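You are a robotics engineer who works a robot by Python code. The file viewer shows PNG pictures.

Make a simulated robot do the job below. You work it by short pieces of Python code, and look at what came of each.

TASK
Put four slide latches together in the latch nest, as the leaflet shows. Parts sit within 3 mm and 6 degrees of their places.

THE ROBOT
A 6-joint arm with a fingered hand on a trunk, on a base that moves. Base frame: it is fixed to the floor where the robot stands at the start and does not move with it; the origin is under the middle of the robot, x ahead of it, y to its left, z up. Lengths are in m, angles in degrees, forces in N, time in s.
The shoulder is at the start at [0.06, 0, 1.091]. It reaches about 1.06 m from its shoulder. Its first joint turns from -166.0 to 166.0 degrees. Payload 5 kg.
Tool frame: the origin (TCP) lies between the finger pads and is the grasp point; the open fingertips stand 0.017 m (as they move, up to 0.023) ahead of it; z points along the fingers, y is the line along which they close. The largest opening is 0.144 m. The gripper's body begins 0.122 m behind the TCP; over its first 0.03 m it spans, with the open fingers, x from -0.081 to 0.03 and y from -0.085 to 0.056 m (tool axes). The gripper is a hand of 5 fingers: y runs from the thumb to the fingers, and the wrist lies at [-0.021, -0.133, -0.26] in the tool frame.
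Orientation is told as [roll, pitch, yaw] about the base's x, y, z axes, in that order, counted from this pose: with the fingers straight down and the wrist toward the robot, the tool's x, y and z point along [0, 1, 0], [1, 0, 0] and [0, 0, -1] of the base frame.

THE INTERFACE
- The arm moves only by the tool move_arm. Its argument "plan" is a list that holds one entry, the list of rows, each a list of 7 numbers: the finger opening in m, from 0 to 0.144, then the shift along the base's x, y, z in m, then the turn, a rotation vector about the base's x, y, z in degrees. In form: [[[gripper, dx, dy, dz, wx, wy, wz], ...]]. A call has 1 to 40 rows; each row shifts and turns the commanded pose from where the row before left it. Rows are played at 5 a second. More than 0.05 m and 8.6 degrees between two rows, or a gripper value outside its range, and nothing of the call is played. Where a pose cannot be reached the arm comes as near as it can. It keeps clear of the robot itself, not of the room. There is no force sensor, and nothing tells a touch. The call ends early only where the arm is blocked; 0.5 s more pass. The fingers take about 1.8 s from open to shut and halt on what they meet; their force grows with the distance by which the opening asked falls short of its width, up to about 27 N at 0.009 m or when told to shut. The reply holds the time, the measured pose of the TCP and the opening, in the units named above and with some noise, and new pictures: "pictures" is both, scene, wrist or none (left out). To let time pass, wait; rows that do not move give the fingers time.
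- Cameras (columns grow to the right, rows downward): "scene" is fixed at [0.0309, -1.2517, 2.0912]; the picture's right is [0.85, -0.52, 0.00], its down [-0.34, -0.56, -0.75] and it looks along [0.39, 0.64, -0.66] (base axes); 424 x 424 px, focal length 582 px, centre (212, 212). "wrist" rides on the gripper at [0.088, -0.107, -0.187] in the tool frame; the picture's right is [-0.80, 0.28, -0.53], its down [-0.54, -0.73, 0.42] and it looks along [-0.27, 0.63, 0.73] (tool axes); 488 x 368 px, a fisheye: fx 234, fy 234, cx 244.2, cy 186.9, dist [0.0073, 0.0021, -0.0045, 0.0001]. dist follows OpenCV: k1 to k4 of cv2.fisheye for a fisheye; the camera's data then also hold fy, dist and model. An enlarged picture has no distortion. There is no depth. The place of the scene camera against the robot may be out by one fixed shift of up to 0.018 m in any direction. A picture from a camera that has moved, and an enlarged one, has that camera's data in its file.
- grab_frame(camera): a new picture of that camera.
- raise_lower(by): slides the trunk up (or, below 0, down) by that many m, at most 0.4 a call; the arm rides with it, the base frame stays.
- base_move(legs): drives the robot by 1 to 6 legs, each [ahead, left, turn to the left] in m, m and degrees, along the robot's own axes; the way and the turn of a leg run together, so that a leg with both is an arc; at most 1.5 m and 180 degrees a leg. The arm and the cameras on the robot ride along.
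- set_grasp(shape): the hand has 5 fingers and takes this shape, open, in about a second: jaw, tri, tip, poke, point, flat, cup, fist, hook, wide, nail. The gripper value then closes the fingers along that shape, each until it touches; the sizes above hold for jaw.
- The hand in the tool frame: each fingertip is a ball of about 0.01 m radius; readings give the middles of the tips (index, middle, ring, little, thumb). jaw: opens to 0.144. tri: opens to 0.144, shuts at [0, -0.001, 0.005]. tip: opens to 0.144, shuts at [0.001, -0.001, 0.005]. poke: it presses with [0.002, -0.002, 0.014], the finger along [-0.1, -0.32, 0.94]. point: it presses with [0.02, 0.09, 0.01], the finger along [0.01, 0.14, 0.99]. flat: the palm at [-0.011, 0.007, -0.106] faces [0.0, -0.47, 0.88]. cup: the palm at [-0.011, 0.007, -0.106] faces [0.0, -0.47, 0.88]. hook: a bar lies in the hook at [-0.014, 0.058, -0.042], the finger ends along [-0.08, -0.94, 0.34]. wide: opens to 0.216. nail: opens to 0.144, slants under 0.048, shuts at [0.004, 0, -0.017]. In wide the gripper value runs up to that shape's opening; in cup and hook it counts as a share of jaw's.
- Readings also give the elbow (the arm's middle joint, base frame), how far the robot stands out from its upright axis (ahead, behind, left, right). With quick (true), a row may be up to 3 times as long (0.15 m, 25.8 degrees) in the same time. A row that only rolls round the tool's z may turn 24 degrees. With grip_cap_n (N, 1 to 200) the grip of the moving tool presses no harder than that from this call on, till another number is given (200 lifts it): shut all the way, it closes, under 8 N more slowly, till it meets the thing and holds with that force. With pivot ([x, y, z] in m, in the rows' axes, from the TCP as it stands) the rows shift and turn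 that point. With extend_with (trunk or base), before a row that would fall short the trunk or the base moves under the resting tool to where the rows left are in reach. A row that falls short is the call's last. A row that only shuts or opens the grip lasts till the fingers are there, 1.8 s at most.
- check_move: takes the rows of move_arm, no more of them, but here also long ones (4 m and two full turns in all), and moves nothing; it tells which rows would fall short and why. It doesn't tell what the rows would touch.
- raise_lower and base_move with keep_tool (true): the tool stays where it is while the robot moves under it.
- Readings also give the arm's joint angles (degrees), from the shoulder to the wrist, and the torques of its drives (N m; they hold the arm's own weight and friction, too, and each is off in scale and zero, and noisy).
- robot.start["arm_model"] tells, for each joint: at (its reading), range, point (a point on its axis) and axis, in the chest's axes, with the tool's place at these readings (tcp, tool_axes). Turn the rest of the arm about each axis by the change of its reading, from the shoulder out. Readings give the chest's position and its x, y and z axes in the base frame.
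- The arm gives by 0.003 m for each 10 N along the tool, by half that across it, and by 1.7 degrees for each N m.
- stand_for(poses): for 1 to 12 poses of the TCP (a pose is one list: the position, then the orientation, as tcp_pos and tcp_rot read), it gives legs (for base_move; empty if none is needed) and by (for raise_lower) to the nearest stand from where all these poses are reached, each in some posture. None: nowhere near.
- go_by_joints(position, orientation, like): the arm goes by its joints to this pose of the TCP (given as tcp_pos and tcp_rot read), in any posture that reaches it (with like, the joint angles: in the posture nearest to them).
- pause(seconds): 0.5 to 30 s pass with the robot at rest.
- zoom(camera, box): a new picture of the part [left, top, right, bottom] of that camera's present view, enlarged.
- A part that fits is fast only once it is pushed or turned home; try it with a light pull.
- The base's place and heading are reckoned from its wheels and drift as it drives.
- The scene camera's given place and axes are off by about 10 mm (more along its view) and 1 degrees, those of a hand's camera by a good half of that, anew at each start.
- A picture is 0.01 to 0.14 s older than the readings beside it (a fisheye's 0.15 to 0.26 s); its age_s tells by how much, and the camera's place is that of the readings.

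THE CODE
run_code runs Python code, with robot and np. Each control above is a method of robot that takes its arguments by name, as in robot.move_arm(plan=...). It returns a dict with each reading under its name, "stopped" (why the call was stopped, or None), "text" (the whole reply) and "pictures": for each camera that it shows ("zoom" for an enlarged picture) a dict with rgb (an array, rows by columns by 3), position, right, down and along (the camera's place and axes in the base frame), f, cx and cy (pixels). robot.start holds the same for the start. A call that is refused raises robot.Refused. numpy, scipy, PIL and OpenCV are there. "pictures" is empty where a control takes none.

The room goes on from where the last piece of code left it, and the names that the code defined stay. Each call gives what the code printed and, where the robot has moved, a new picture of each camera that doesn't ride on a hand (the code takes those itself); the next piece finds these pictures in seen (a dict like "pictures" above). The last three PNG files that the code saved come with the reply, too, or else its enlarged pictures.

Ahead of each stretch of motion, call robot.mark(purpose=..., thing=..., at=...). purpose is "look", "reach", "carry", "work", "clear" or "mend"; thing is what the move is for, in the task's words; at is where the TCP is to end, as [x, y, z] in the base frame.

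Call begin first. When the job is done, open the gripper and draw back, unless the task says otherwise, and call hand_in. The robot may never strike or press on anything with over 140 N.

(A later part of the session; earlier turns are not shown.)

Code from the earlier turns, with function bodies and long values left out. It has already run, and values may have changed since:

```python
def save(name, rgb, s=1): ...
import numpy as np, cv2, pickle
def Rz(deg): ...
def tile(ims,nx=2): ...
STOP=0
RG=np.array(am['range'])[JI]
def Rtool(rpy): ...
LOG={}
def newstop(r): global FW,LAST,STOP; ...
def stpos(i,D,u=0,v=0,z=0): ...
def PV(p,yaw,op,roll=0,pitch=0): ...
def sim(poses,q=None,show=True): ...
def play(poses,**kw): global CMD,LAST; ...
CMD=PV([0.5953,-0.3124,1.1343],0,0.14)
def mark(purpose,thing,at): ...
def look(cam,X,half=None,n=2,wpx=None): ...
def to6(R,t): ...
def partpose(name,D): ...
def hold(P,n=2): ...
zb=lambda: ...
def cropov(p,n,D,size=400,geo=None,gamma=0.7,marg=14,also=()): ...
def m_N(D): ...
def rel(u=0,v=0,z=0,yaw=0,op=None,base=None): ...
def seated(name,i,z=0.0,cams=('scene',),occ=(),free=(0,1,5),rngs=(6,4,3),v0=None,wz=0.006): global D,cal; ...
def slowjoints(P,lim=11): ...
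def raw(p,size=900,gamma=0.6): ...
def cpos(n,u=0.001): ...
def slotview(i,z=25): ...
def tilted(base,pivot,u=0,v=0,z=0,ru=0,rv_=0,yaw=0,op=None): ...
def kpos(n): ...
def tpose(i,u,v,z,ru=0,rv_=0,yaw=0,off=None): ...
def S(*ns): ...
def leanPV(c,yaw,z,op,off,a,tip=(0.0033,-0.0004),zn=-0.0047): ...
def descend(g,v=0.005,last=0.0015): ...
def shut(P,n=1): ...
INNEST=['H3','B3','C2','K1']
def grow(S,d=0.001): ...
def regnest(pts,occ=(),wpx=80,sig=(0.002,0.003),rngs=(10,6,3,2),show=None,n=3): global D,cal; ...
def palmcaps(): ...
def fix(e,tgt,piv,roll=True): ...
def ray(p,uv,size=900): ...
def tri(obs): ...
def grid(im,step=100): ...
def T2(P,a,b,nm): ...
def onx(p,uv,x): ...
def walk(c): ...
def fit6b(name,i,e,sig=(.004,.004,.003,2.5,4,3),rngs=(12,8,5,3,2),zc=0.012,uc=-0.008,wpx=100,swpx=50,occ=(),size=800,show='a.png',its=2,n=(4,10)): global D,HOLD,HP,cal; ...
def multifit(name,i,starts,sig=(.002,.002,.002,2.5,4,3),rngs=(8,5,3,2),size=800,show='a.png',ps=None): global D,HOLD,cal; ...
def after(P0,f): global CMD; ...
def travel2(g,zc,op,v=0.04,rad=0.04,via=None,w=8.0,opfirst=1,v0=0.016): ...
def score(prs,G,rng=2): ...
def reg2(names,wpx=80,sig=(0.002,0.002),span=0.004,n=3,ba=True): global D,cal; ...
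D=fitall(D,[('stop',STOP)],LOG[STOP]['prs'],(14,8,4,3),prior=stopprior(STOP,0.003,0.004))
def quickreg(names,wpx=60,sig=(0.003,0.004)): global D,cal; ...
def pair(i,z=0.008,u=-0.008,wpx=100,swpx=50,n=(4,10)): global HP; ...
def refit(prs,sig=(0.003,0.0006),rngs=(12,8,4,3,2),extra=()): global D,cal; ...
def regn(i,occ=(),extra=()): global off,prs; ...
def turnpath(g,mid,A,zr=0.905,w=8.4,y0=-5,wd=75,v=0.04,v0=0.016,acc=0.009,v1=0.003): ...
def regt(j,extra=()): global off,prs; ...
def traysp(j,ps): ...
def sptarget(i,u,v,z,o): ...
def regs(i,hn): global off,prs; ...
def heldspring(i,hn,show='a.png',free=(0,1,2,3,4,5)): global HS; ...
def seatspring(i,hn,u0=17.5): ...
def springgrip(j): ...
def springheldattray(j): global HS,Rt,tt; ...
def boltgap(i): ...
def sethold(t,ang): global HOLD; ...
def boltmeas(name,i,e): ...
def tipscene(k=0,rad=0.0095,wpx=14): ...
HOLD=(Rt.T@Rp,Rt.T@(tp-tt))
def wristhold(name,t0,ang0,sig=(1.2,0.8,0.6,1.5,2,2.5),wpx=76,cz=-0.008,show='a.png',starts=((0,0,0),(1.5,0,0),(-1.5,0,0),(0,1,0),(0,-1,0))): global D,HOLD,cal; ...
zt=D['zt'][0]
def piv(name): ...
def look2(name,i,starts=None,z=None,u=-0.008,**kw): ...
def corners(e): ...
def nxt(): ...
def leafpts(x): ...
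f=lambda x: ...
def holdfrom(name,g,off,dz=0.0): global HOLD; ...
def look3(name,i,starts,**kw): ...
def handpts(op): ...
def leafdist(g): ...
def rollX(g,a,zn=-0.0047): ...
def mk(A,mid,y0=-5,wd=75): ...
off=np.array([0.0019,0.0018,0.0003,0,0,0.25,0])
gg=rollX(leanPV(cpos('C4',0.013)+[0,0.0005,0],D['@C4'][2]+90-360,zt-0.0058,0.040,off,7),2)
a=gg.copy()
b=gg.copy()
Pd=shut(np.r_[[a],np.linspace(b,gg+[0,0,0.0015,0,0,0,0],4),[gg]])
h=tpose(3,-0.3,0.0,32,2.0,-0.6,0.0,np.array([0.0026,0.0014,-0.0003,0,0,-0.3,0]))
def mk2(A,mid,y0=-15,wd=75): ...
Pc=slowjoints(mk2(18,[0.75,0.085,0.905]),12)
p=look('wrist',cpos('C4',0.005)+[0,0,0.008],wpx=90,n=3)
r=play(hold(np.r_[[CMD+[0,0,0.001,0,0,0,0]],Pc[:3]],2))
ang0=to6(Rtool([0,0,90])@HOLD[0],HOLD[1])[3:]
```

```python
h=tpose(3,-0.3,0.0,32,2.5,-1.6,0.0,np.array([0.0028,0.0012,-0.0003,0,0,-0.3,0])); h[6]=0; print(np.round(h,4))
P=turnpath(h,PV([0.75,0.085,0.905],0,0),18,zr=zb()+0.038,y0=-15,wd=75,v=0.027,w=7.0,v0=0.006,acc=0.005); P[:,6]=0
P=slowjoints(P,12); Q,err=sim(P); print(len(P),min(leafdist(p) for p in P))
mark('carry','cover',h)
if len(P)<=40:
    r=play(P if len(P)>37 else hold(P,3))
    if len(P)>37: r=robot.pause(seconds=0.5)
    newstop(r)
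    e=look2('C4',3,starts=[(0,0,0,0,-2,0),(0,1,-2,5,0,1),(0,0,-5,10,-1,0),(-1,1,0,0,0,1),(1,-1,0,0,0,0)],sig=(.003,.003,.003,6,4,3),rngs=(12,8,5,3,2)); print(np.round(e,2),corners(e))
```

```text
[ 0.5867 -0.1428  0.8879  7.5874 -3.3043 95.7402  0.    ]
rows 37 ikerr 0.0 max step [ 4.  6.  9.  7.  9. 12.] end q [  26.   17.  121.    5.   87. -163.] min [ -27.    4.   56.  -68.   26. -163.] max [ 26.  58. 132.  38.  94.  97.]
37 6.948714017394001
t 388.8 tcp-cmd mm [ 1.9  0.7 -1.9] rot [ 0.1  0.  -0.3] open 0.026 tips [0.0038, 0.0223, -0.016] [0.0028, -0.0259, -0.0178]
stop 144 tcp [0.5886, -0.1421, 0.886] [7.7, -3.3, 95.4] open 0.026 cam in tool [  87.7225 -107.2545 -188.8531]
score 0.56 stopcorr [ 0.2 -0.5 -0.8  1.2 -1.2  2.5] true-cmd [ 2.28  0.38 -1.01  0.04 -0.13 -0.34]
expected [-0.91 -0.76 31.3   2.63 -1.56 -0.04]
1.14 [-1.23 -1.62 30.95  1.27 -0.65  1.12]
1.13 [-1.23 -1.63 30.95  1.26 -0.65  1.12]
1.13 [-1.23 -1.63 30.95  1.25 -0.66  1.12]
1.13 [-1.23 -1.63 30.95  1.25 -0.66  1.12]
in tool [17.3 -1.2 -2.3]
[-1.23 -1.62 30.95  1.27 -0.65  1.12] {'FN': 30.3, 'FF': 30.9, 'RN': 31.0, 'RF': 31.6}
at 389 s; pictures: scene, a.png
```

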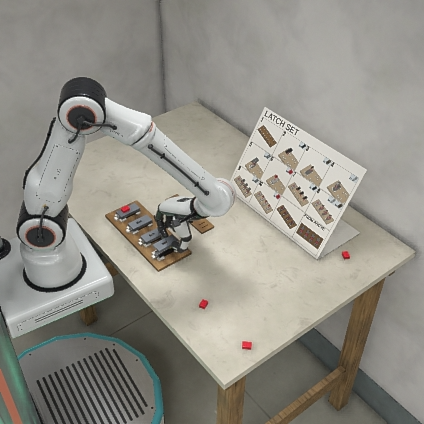

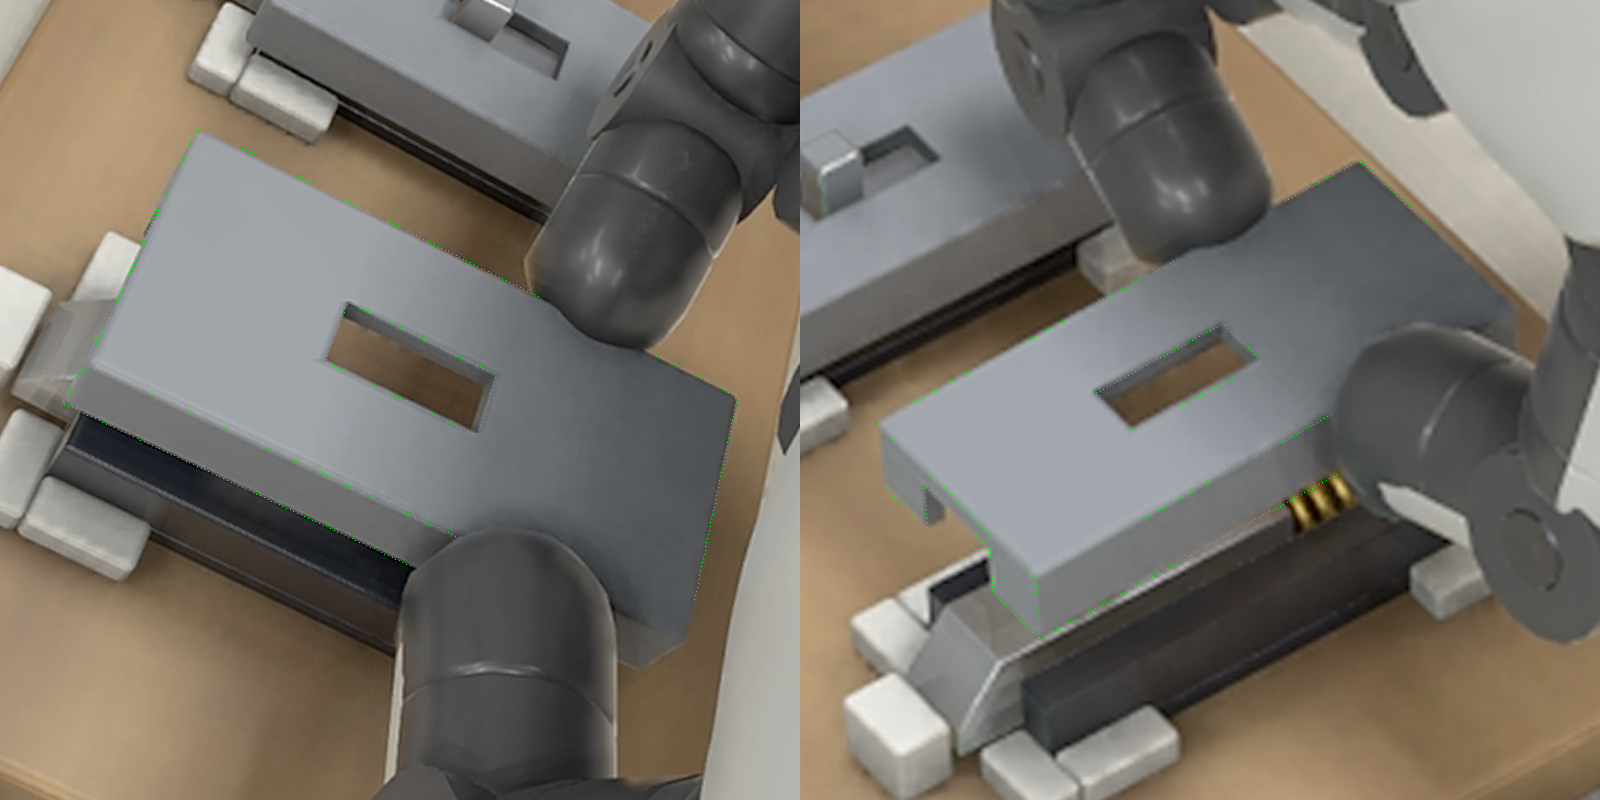

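```python
g=fix(e,(-0.7,0.0,19.7,3.2,-1.5,0.1),piv('C4')); g[6]=0
mark('carry','cover',g)
P=hold(descend(g,0.004),3); sim(P); r=play(P); newstop(r)
e=look2('C4',3); print(np.round(e,2),corners(e)); slotview(3,25.3)
```

```text
rows 7 ikerr 0.0 max step [2. 1. 0. 1. 1. 3.] end q [  27.   19.  122.    8.   87. -165.] min [  26.   17.  121.    6.   87. -165.] max [  27.   19.  122.    8.   88. -162.]
t 390.3 tcp-cmd mm [ 0.8  0.9 -0.9] rot [ 0.2 -0.1 -0.1] open 0.0259 tips [0.0038, 0.0223, -0.016] [0.0059, -0.0256, -0.0181]
stop 145 tcp [0.5879, -0.1404, 0.8761] [7.0, -5.3, 94.7] open 0.0259 cam in tool [  85.0103 -107.2654 -186.5747]
score 0.55 stopcorr [-1.5 -0.1 -0.7  1.8 -0.4  0.8] true-cmd [ 2.11  1.48 -2.18  0.15 -0.27 -0.16]
expected [-0.74  1.05 18.55  3.33 -1.43  0.28]
1.21 [-1.32  1.43 18.9   5.36 -0.59 -1.51]
1.21 [-1.32  1.43 18.9   5.37 -0.59 -1.5 ]
1.21 [-1.32  1.44 18.89  5.38 -0.59 -1.5 ]
1.21 [-1.31  1.45 18.88  5.38 -0.6  -1.51]
in tool [17.9 -0.9 -2.5]
[-1.32  1.43 18.9   5.36 -0.59 -1.51] {'FN': 17.3, 'FF': 19.9, 'RN': 17.9, 'RF': 20.6}
at 390 s; pictures: scene, a.png, b.png
```

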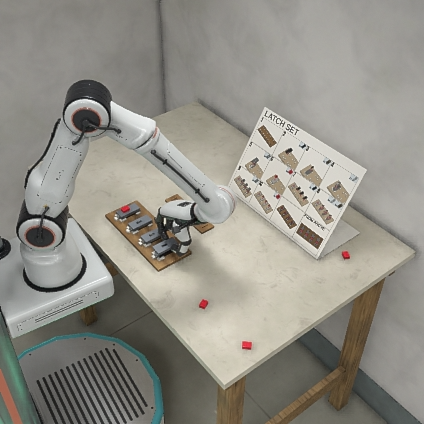

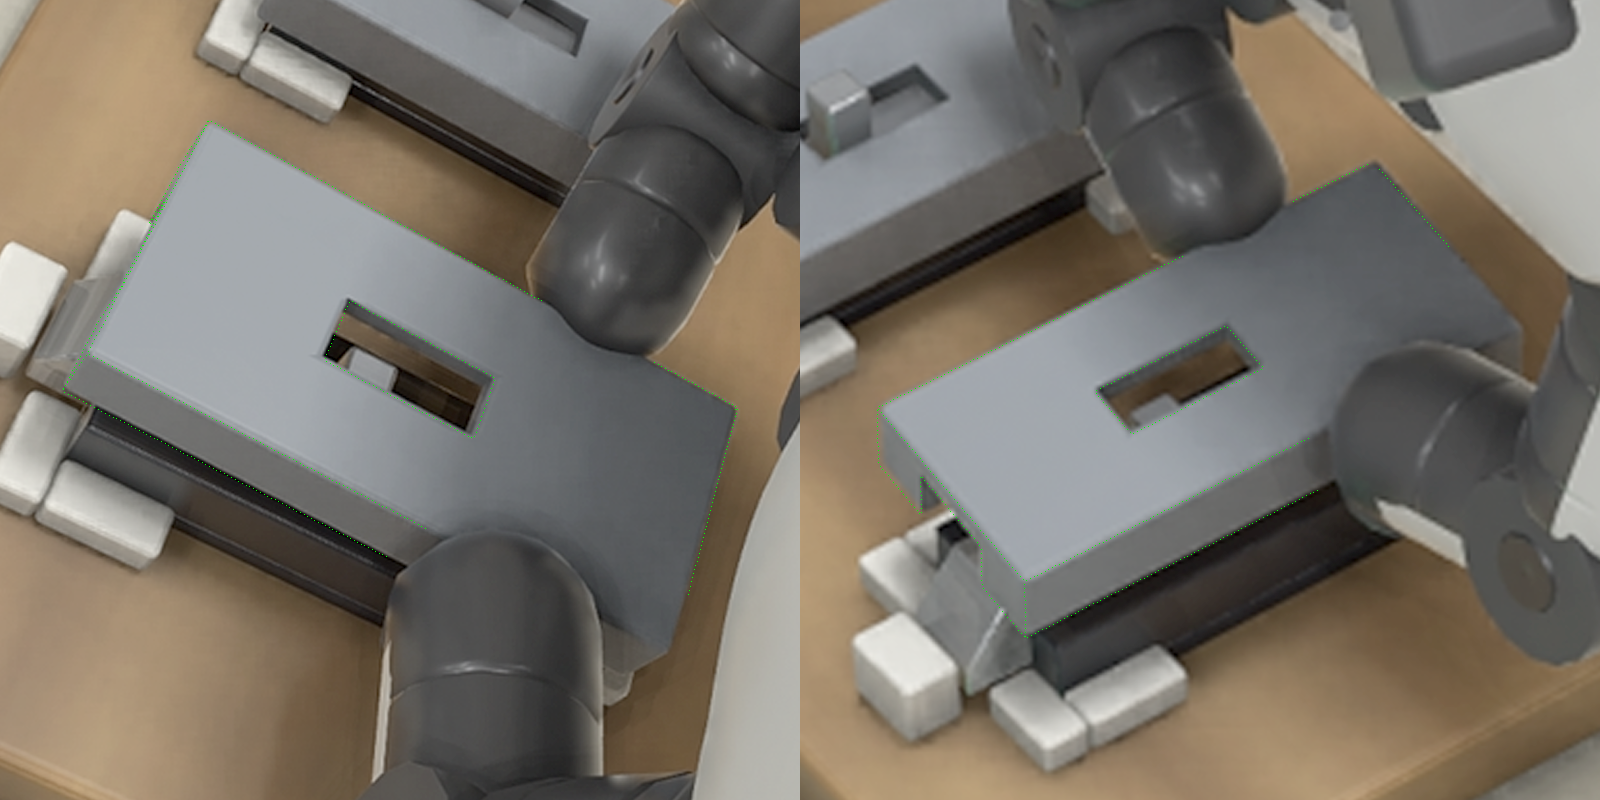

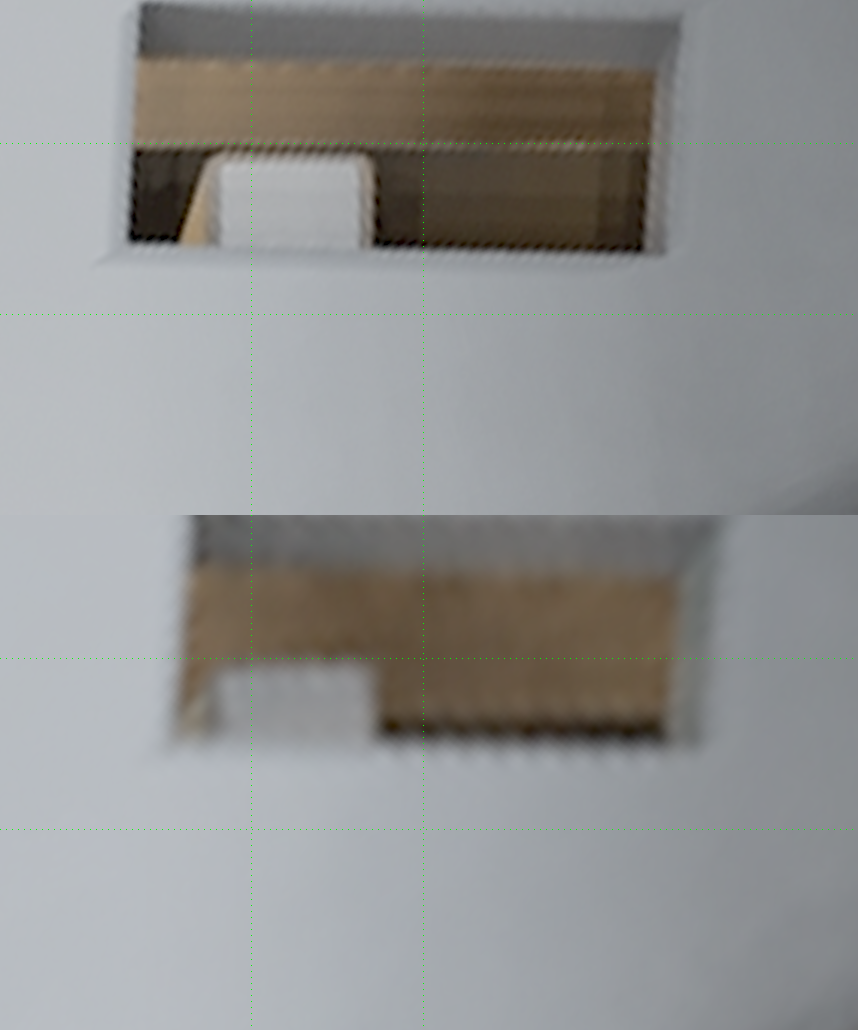

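```python
pv=piv('C4')
W=[fix(e,t,pv) for t in [(-1.0,0.5,19.0,4.3,-1.1,-0.5),(-0.9,0.1,18.0,3.7,-1.5,0.1),(-0.9,0.0,16.0,3.6,-1.5,0.1),(-1.0,-0.6,14.3,3.6,-1.5,0.1),(-1.0,-0.9,12.9,3.6,-1.5,0.1),(-1.0,-0.9,12.1,3.6,-1.5,0.1)]]
P=np.array(W); P[:,6]=0; mark('carry','cover',P[-1]); P=hold(P,3); sim(P)
r=play(P); newstop(r)
e=look2('C4',3,starts=[(0,0,-1,3,0,0),(0,0,1,-2,0,0),(0,0,1,0,2,0),(0,1,0,0,0,0),(0,0,5,0,0,0)],sig=(.003,.003,.003,6,4,3)); print(np.round(e,2),corners(e))
```

```text
rows 9 ikerr 0.0 max step [0. 1. 0. 1. 1. 0.] end q [  27.   19.  122.    8.   84. -165.] min [  26.   18.  122.    7.   84. -165.] max [  27.   19.  122.    8.   87. -165.]
t 392.2 tcp-cmd mm [ 2.4  1.  -1.3] rot [-0.  -0.5 -0.3] open 0.0259 tips [0.0038, 0.0223, -0.016] [0.0036, -0.0259, -0.018]
stop 146 tcp [0.5901, -0.1422, 0.8691] [5.8, -4.0, 96.2] open 0.0259 cam in tool [  86.417  -106.0202 -188.808 ]
score 0.52 stopcorr [-1.  -0.7 -1.2  0.6 -0.4  0.3] true-cmd [ 2.77  1.45 -1.07 -0.06 -0.58 -0.34]
expected [-0.36 -0.97 13.14  3.92 -1.72 -0.04]
1.24 [-0.21 -0.46 12.85  4.34 -2.16  0.05]
1.23 [-0.21 -0.46 12.86  4.34 -2.16  0.06]
1.23 [-0.21 -0.46 12.86  4.34 -2.16  0.06]
1.23 [-0.22 -0.52 12.92  4.27 -2.17  0.14]
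in tool [17.7 -0.4 -2.2]
[-0.21 -0.46 12.85  4.34 -2.16  0.05] {'FN': 10.5, 'FF': 12.7, 'RN': 13.0, 'RF': 15.2}
at 392 s; pictures: scene, a.png
```

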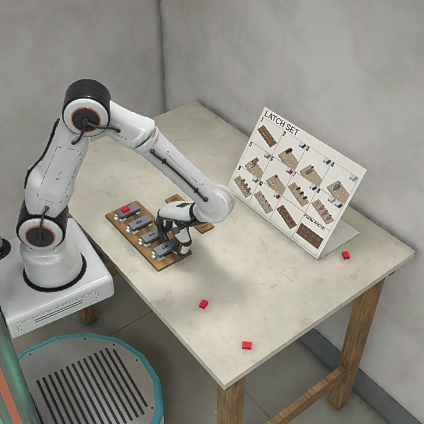

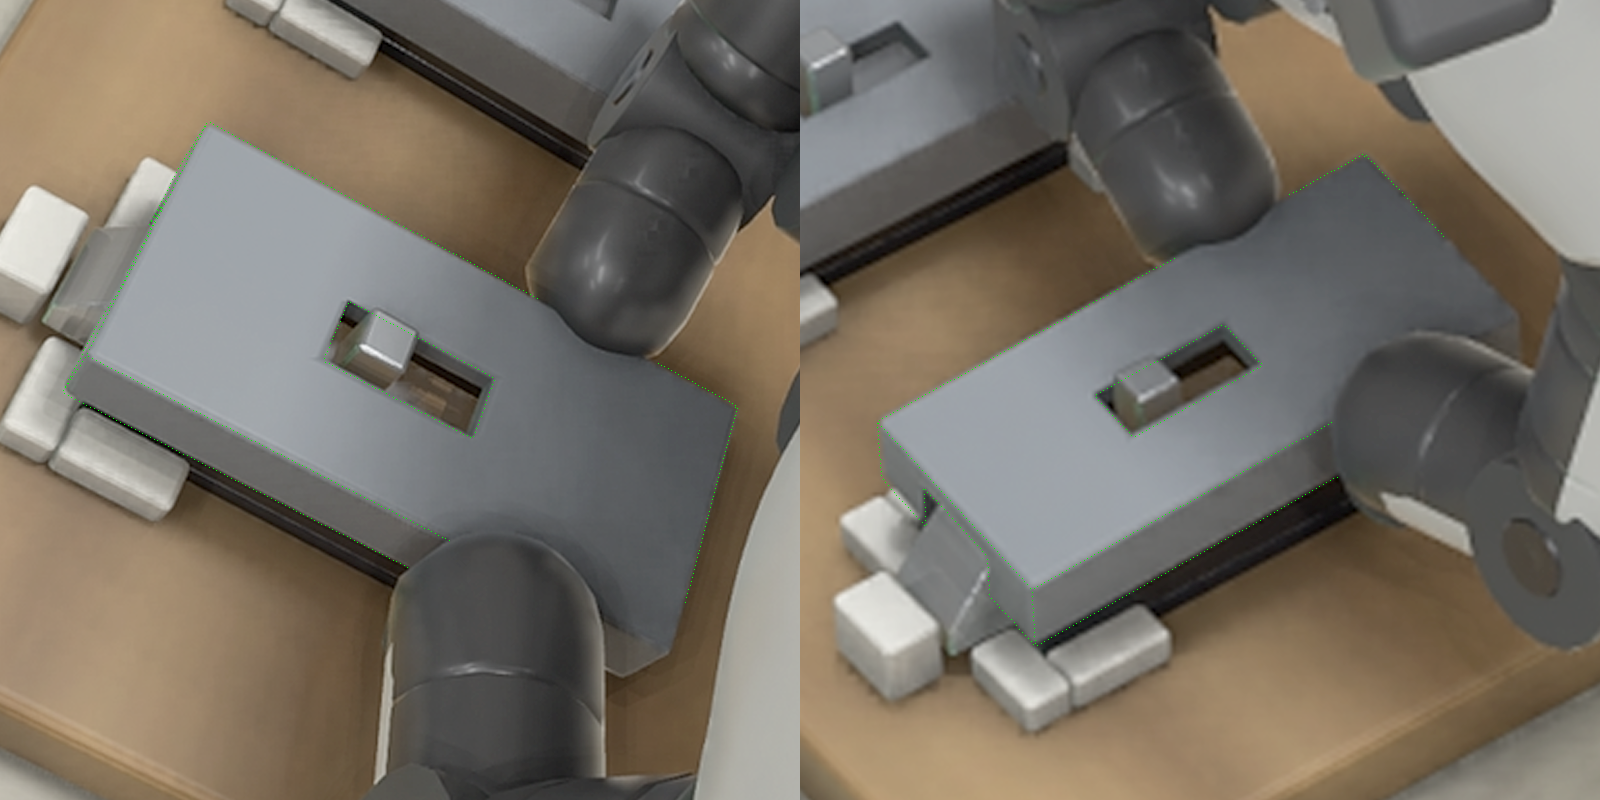

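```python
pv=piv('C4'); B0=CMD.copy()
P=np.array([tilted(B0,pv,0.3,0.6,-0.4),tilted(B0,pv,0.5,1.0,-1.0,-0.2,0.3),tilted(B0,pv,0.5,1.0,-1.8,-0.5,0.6),tilted(B0,pv,0.4,0.9,-2.7,-0.9,0.9)]); P[:,6]=0
mark('work','cover',P[-1]); r=play(hold(P,3)); newstop(r)
e=look2('C4',3,starts=[(0,0,1,0,0,0),(0,0,1,-2,0,0),(0,0,1,0,2,0),(0,0,1,2,0,0),(0,0,1,0,-2,0)],sig=(.003,.003,.003,6,4,3)); print(np.round(e,2),corners(e))
```

```text
t 393.7 tcp-cmd mm [ 2.8  1.2 -1.2] rot [-0.  -0.3 -0.3] open 0.0266 tips [0.004, 0.0231, -0.0167] [0.0038, -0.0253, -0.0176]
stop 147 tcp [0.5907, -0.1411, 0.8662] [6.7, -2.9, 96.1] open 0.0266 cam in tool [  88.1106 -107.6948 -187.2992]
score 0.56 stopcorr [-0.6  0.1 -0.2  1.8 -1.   0.6] true-cmd [ 2.11  1.19 -1.09 -0.16 -0.48 -0.39]
expected [-0.5   0.27 10.1   3.35 -1.35 -0.  ]
1.15 [-0.37 -0.17 10.39  2.92 -1.57  0.49]
1.15 [-0.37 -0.17 10.39  2.92 -1.57  0.49]
1.15 [-0.37 -0.17 10.39  2.92 -1.57  0.49]
1.15 [-0.37 -0.17 10.39  2.93 -1.57  0.49]
in tool [17.6 -0.8 -2.5]
[-0.37 -0.17 10.39  2.92 -1.57  0.49] {'FN': 8.8, 'FF': 10.2, 'RN': 10.6, 'RF': 12.0}
at 394 s; pictures: scene, a.png
```

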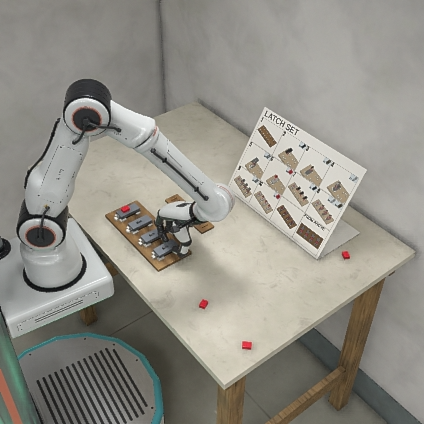

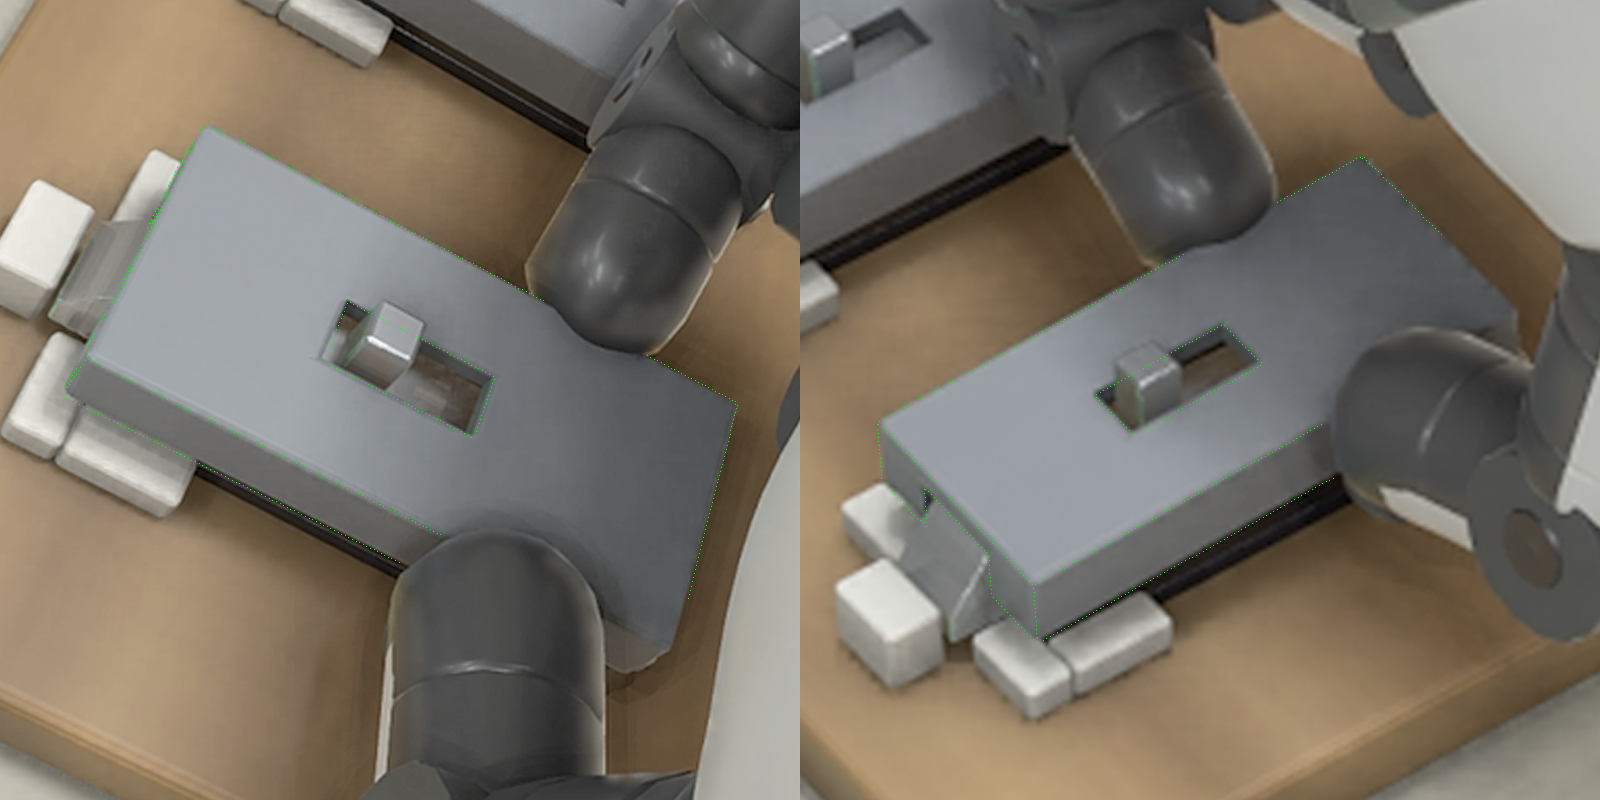

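```python
pv=piv('C4'); B0=CMD.copy()
P=np.array([tilted(B0,pv,0,0,-1.2,-0.4,0.6),tilted(B0,pv,0,0,-3.0,-0.7,1.1),tilted(B0,pv,0.1,-0.1,-5.3,-0.8,1.2),tilted(B0,pv,0.2,-0.1,-7.6,-0.8,1.2)]); P[:,6]=0
mark('work','cover',P[-1]); r=play(hold(P,3),grip_cap_n=20); newstop(r); print(LOG[STOP-1]['r']['joint torques'],r['joint torques'])
e=look3('C4',3,[(-0.3,0,8.1,0,0,0.4),(-0.3,0,9,3,0,0.4),(-0.3,0,10.3,8,0,0.4),(-0.3,0,9.8,0,-2.3,0.2)])
before=raw(look('wrist',partpose('C4',D)[1]+Rz(6)@np.array([-0.015,0,0.008]),wpx=60,n=4),800,0.55)
```

```text
t 395.2 tcp-cmd mm [2.6 1.6 3.1] rot [ 0.  -0.3 -0.4] open 0.0271 tips [0.0019, 0.023, -0.0157] [0.004, -0.0252, -0.0188]
stop 148 tcp [0.5907, -0.1409, 0.8626] [8.0, -2.1, 96.0] open 0.0271 cam in tool [  88.2595 -108.2267 -188.2479]
[0.95, -21.11, -0.25, -9.84, 1.22, 2.17, -0.09] [0.33, -17.19, 0.01, -8.17, 0.86, 0.93, -0.33]
score 0.55 stopcorr [-1.1  0.6 -2.1  1.8 -2.   1.7] true-cmd [ 1.94  1.63  2.56 -0.2  -0.5  -0.44]
1.07 [0.04 0.37 8.13 0.31 0.7  1.  ]
1.07 [0.05 0.37 8.13 0.3  0.7  1.  ]
1.07 [0.04 0.37 8.13 0.31 0.7  1.  ]
1.07 [0.05 0.38 8.13 0.3  0.7  1.  ]
in tool [17.5 -0.5 -4.3]
[0.04 0.37 8.13 0.31 0.7  1.  ] {'FN': 8.5, 'FF': 8.6, 'RN': 7.7, 'RF': 7.8}
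at 395 s; pictures: scene, a.png
```

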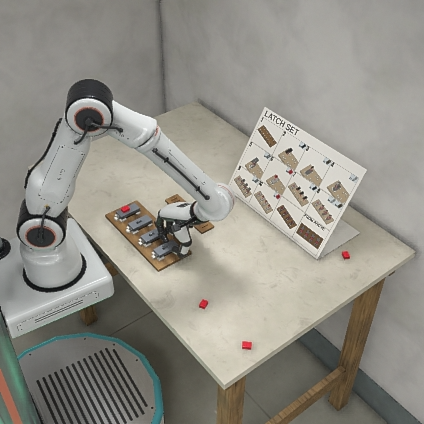

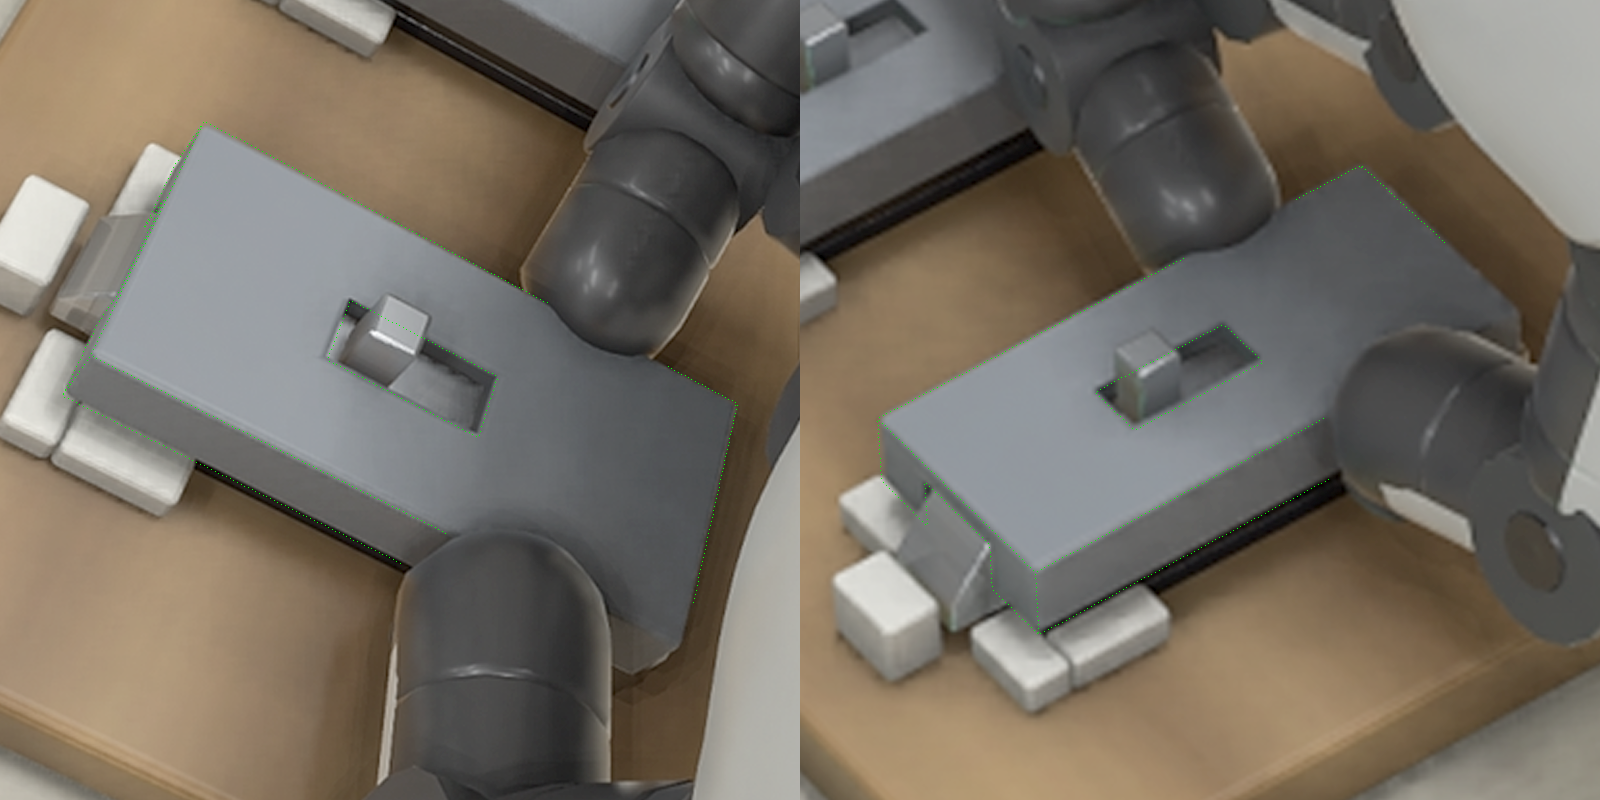

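```python
P=np.array([rel(0,0,-1.8),rel(0,0,-2.0),rel(0,0,1.5),rel(-0.1,0.0,5.0),rel(-0.1,0.0,7.4)]); P[:,6]=0
mark('work','cover',P[-1]); r=play(hold(P,3)); newstop(r); print(r['joint torques'])
e=look2('C4',3,starts=[(0,0,-1,0,0,0),(0,0,-1.5,2,0,0),(0,0,0,2,0,0),(0,0,-2,0,0,0)],show=None); print(np.round(e,2),corners(e))
aft=raw(look('wrist',partpose('C4',D)[1]+Rz(6)@np.array([-0.015,0,0.008]),wpx=60,n=4),800,0.55)
save('b.png',tile([before,aft],2))
```

```text
t 396.9 tcp-cmd mm [ 0.6  0.9 -2.6] rot [ 0.1 -0.3 -0.4] open 0.0259 tips [0.0031, 0.0218, -0.0163] [0.0029, -0.0245, -0.0181]
stop 149 tcp [0.5886, -0.1416, 0.8643] [8.1, -2.1, 96.0] open 0.0259 cam in tool [  86.4063 -107.6583 -188.1809]
[0.41, -20.59, -0.19, -9.65, 1.49, 2.69, -0.08]
score 0.55 stopcorr [-0.7  0.8 -0.4  1.6 -1.9  0.4] true-cmd [ 2.05  2.04 -1.72 -0.09 -0.54 -0.41]
expected [ 0.11  0.76 11.29  0.35  0.81  1.03]
1.17 [ 0.28  0.56  9.95  0.86 -1.07  0.87]
1.17 [ 0.28  0.56  9.96  0.85 -1.07  0.87]
1.17 [ 0.28  0.56  9.95  0.86 -1.07  0.87]
1.17 [ 0.28  0.56  9.95  0.85 -1.07  0.87]
in tool [17.1 -0.8 -3. ]
[ 0.28  0.56  9.95  0.86 -1.07  0.87] {'FN': 9.1, 'FF': 9.5, 'RN': 10.4, 'RF': 10.8}
at 397 s; pictures: scene, b.png
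```

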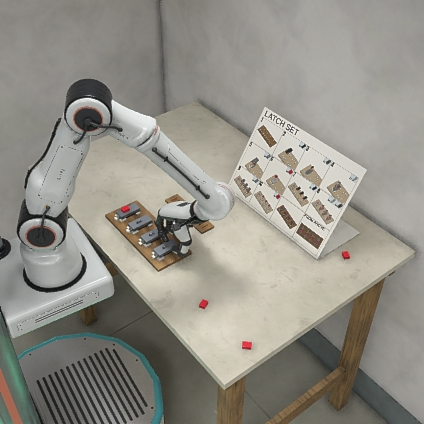

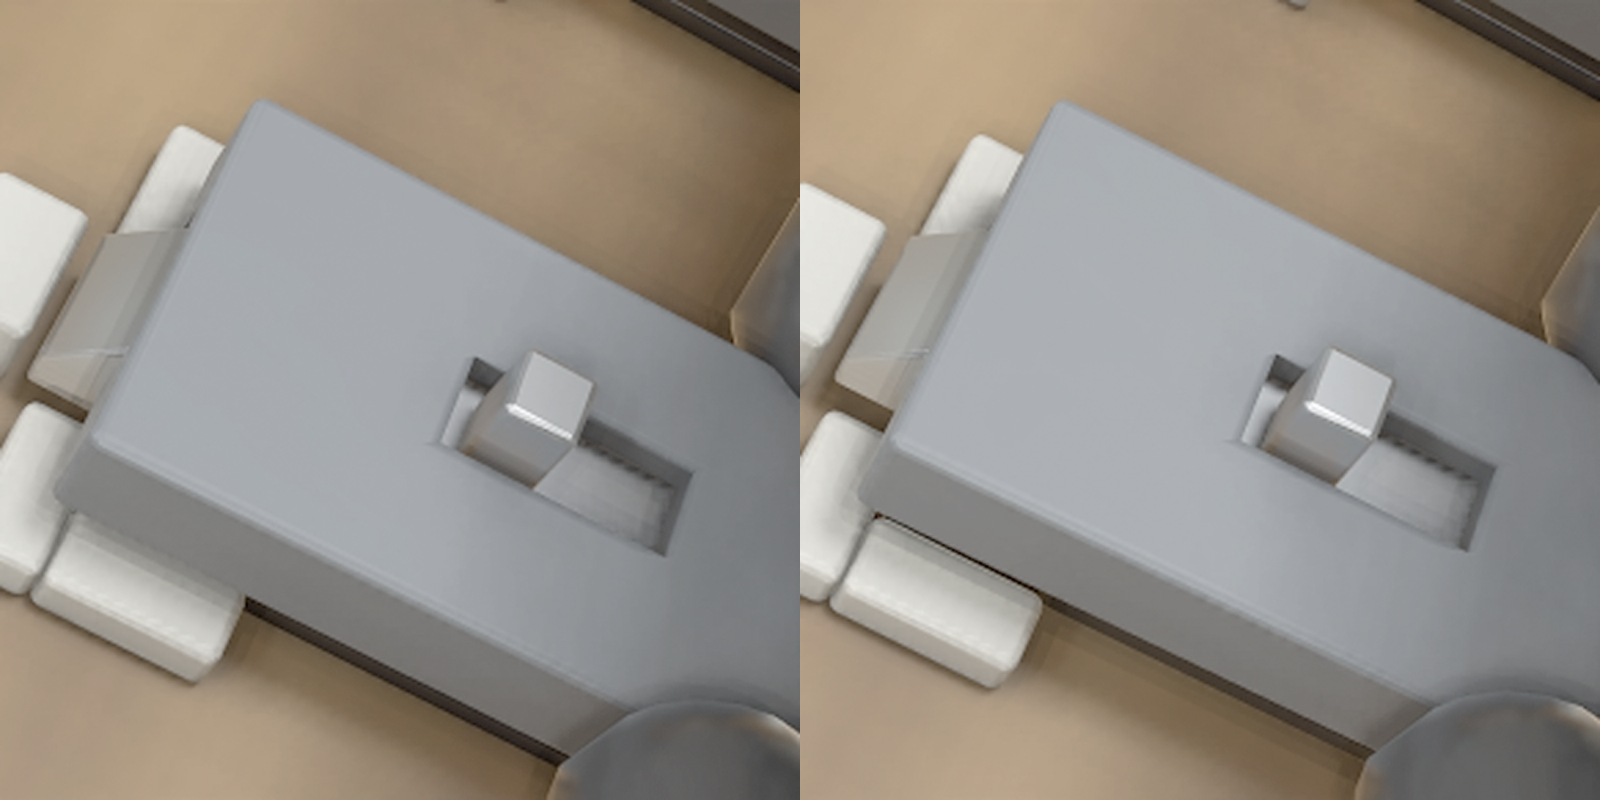

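```python
print(robot.start['arm_model'] if len(str(robot.start['arm_model']))<1500 else RG)
def tryit(name,psi,lean,A=0,mid=None,y0=-5,roll=0):
    g=rollX(leanPV(kpos(name),psi,zt+0.012,0.028,np.zeros(7),lean),roll)
    mid=(CMD[:3]+g[:3])/2+[0.05,0,0.05] if mid is None else mid
    P=turnpath(g,PV(mid,0,0),A,zr=zb()+0.045,y0=y0,v0=0.006); print(name,psi,lean,A,end=' '); Q,err=sim(P); print('   leaf',round(min(leafdist(p) for p in P),1)); return g,P,Q
for l in (0,6): tryit('K3',53.2,l)
for l in (0,8,-8): 
    for A in (0,15,-15): tryit('K2',-57.9,l,A,[0.68,-0.30,0.92],y0=-25)
for l in (0,6,10,14): tryit('K4',-21.3,l,12,[0.78,-0.36,0.92],y0=-10)
```

```text
{'at': [49.83, -21.43, 0.0, 122.5, 14.39, 67.73, -81.07], 'range': [[-164.0, 164.0], [-84.0, 118.0], [0.0, 0.0], [2.0, 147.0], [-164.0, 164.0], [-164.0, 164.0], [-172.0, 172.0]], 'point': [[0.0599, 0.0, -0.1714], [0.0599, 0.0, 0.0002], [0.0349, 0.0296, 0.099], [0.0, 0.0709, 0.3438], [0.088, -0.0333, 0.357], [0.2646, -0.2425, 0.3035], [0.3067, -0.2425, 0.2476]], 'axis': [[0.0001, 0.0, -1.0], [0.7642, 0.645, 0.0001], [0.0, 0.0, 0.0], [0.7642, 0.645, 0.0001], [0.633, -0.7499, -0.192], [0.9842, 0.1343, 0.1153], [0.6018, -0.0001, -0.7987]], 'slides': [False, False, False, False, False, False, False], 'tcp': [0.3979, -0.2213, 0.0433], 'tool_axes': [[0.0001, 1.0, -0.0001], [1.0, -0.0001, 0.0], [0.0, -0.0001, -1.0]]}
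K3 53.2 0 0 rows 18 ikerr 0.0 max step [4. 2. 4. 1. 3. 0.] end q [  65.   43.   81.    6.   92. -159.] min [  25.   16.   81.    2.   83. -161.] max [  65.   43.  122.    7.   97. -159.]
   leaf 220.3
K3 53.2 6 0 rows 18 ikerr 0.0 max step [4. 3. 5. 2. 3. 1.] end q [  64.   47.   75.   -0.   99. -156.] min [  25.   16.   74.   -3.   83. -161.] max [  64.   47.  122.    7.  104. -156.]
   leaf 216.9
K2 -57.9 0 0 rows 26 ikerr 11.8 max step [ 3.  3.  3. 50.  7. 57.] end q [ 39.  -1. 147. -95.  13. 103.] min [  25.   -9.  116.  -95.    6. -161.] max [ 44.  20. 147.  56.  89. 103.]
   leaf 190.4
K2 -57.9 0 15 rows 26 ikerr 11.8 max step [ 3.  3.  4. 25.  5. 30.] end q [ 39.  -1. 147. -95.  13. 103.] min [  25.   -9.  116.  -95.   12. -161.] max [ 41.  20. 147.  27.  88. 103.]
   leaf 184.6
K2 -57.9 0 -15 rows 26 ikerr 11.8 max step [ 3.  3.  4. 41.  9. 52.] end q [ 39.  -1. 147.  92. -13. -70.] min [  25.   -9.  116.    5.  -14. -161.] max [ 50.  20. 147. 127.  89. -70.]
   leaf 195.3
K2 -57.9 8 0 rows 26 ikerr 19.1 max step [ 3.  3.  3. 73.  6. 72.] end q [ 47.  -0. 147.  11.  -3.   4.] min [  25.   -8.  115.  -55.   -3. -161.] max [ 47.  20. 147.  63.  89.  68.]
   leaf 187.2
K2 -57.9 8 15 rows 26 ikerr 19.1 max step [ 2.  3.  5. 70.  6. 68.] end q [ 47.  -0. 147.  11.  -3.   4.] min [  25.   -8.  114.  -51.   -3. -161.] max [ 47.  20. 147.  33.  89.  65.]
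   leaf 181.7
K2 -57.9 8 -15 rows 26 ikerr 19.1 max step [ 3.  3.  4. 70.  8. 68.] end q [ 47.  -0. 147.  11.  -3.   4.] min [  25.   -8.  114.  -51.   -3. -161.] max [ 52.  20. 147. 102.  89.  65.]
   leaf 192.3
K2 -57.9 -8 0 rows 26 ikerr 1.9 max step [ 3.  3.  3. 59.  7. 66.] end q [ 33.  -0. 147. -93.  24.  97.] min [  25.   -7.  117.  -93.    7. -161.] max [ 43.  20. 147.  54.  89.  97.]
   leaf 193.6
K2 -57.9 -8 15 rows 26 ikerr 1.9 max step [ 3.  3.  3. 20.  6. 26.] end q [ 33.  -0. 147. -93.  24.  97.] min [  25.   -7.  117.  -93.   18. -161.] max [ 38.  20. 147.  28.  88.  97.]
   leaf 187.6
K2 -57.9 -8 -15 rows 26 ikerr 18.4 max step [ 6.  3.  4. 69. 17. 88.] end q [ 33.  -0. 147.  99. -24. -71.] min [  25.   -8.  117.    5.  -25. -171.] max [ 48.  20. 147. 164.  89. -71.]
   leaf 198.3
K4 -21.3 0 12 rows 22 ikerr 0.0 max step [ 3.  3.  4.  6.  5. 13.] end q [ 26.  56.  59.  -2.  33. -18.] min [  25.   16.   59.   -3.   33. -161.] max [ 39.  56. 122.  19.  89. -18.]
   leaf 0.7
K4 -21.3 6 12 rows 22 ikerr 0.0 max step [ 3.  3.  5.  4.  5. 12.] end q [ 29.  57.  58.  10.  35. -27.] min [  25.   16.   58.    4.   35. -161.] max [ 39.  57. 122.  18.  89. -27.]
   leaf 2.6
K4 -21.3 10 12 rows 22 ikerr 0.0 max step [ 3.  3.  5.  2.  5. 11.] end q [ 30.  57.  57.  16.  37. -33.] min [  25.   16.   57.    4.   37. -161.] max [ 39.  57. 122.  18.  89. -32.]
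   leaf 3.8
K4 -21.3 14 12 rows 22 ikerr 0.0 max step [ 3.  3.  5.  2.  6. 11.] end q [ 31.  58.  56.  22.  39. -37.] min [  25.   16.   56.    4.   39. -161.] max [ 39.  58. 122.  22.  89. -36.]
   leaf 5.0
at 397 s; pictures: none, as the robot has not moved
```

```python
P0=np.array([rel(0,-0.1,-1.1,op=0),rel(0,-0.3,-1.9,op=0),rel(0,-0.3,-1.9,op=0.031),rel(0,-0.8,-0.4,op=0.031)])
mark('clear','cover',P0[-1]); r=play(P0)
g=leanPV(kpos('K3'),D['@K3'][2]+90,zt+0.012,0.031,np.array([0.0005,0.0005,0,0,0,0,0]),2)
P=hold(travel2(g,zb()+0.040,0.031,v=0.04,rad=0.02,v0=0.006),3); sim(P)
mark('reach','knob',g); r=play(P,grip_cap_n=10); newstop(r)
D['#C4']=np.r_[stpos(3,D,0.0002,0.0003,0.0081),0,0,D['@N'][2]+0.9]; INNEST.append('C4')
prs,off=reg2(['K3'],wpx=60)
ps=seated('C4',3,occ=[],v0=D['#C4'].copy(),wz=0.005)
save('a.png',tile([cropov(prs[0][0],'K3',D,800,marg=120),raw(look('scene',stpos(1,D,v=-0.035),wpx=84,n=4),800)],2))
```

```text
t 398.3 tcp-cmd mm [ 0.4  1.4 -2. ] rot [ 0.  -0.4 -0.4] open 0.0294 tips [0.0032, 0.0252, -0.0163] [0.0031, -0.0279, -0.0182]
rows 20 ikerr 0.0 max step [5. 3. 5. 1. 2. 1.] end q [  64.   45.   79.    4.   95. -158.] min [  25.   16.   79.    1.   83. -164.] max [  64.   45.  122.    7.   98. -158.]
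t 403.1 tcp-cmd mm [ 1.2  1.5 -1.7] rot [ 0.2 -0.3 -0.1] open 0.0315 tips [0.0026, 0.0261, -0.0172] [0.0043, -0.0268, -0.0173]
stop 150 tcp [0.5922, -0.5392, 0.8593] [2.2, -0.3, 53.1] open 0.0315 cam in tool [  88.1614 -106.4804 -188.4147]
scores [0.59, 0.36, 0.34, 0.3, 0.3, 0.28, 0.26, 0.19, 0.13]
stopcorr [-1.7 -0.9  2.1 -1.1  8.5  4.3] true-cmd [-1.58  1.14  0.68  0.37 -0.08 -0.16]
C4/s:121/200:0.13
C4 in station [0.31 0.15 8.1  0.   0.   0.61]
at 403 s; pictures: scene, a.png
```

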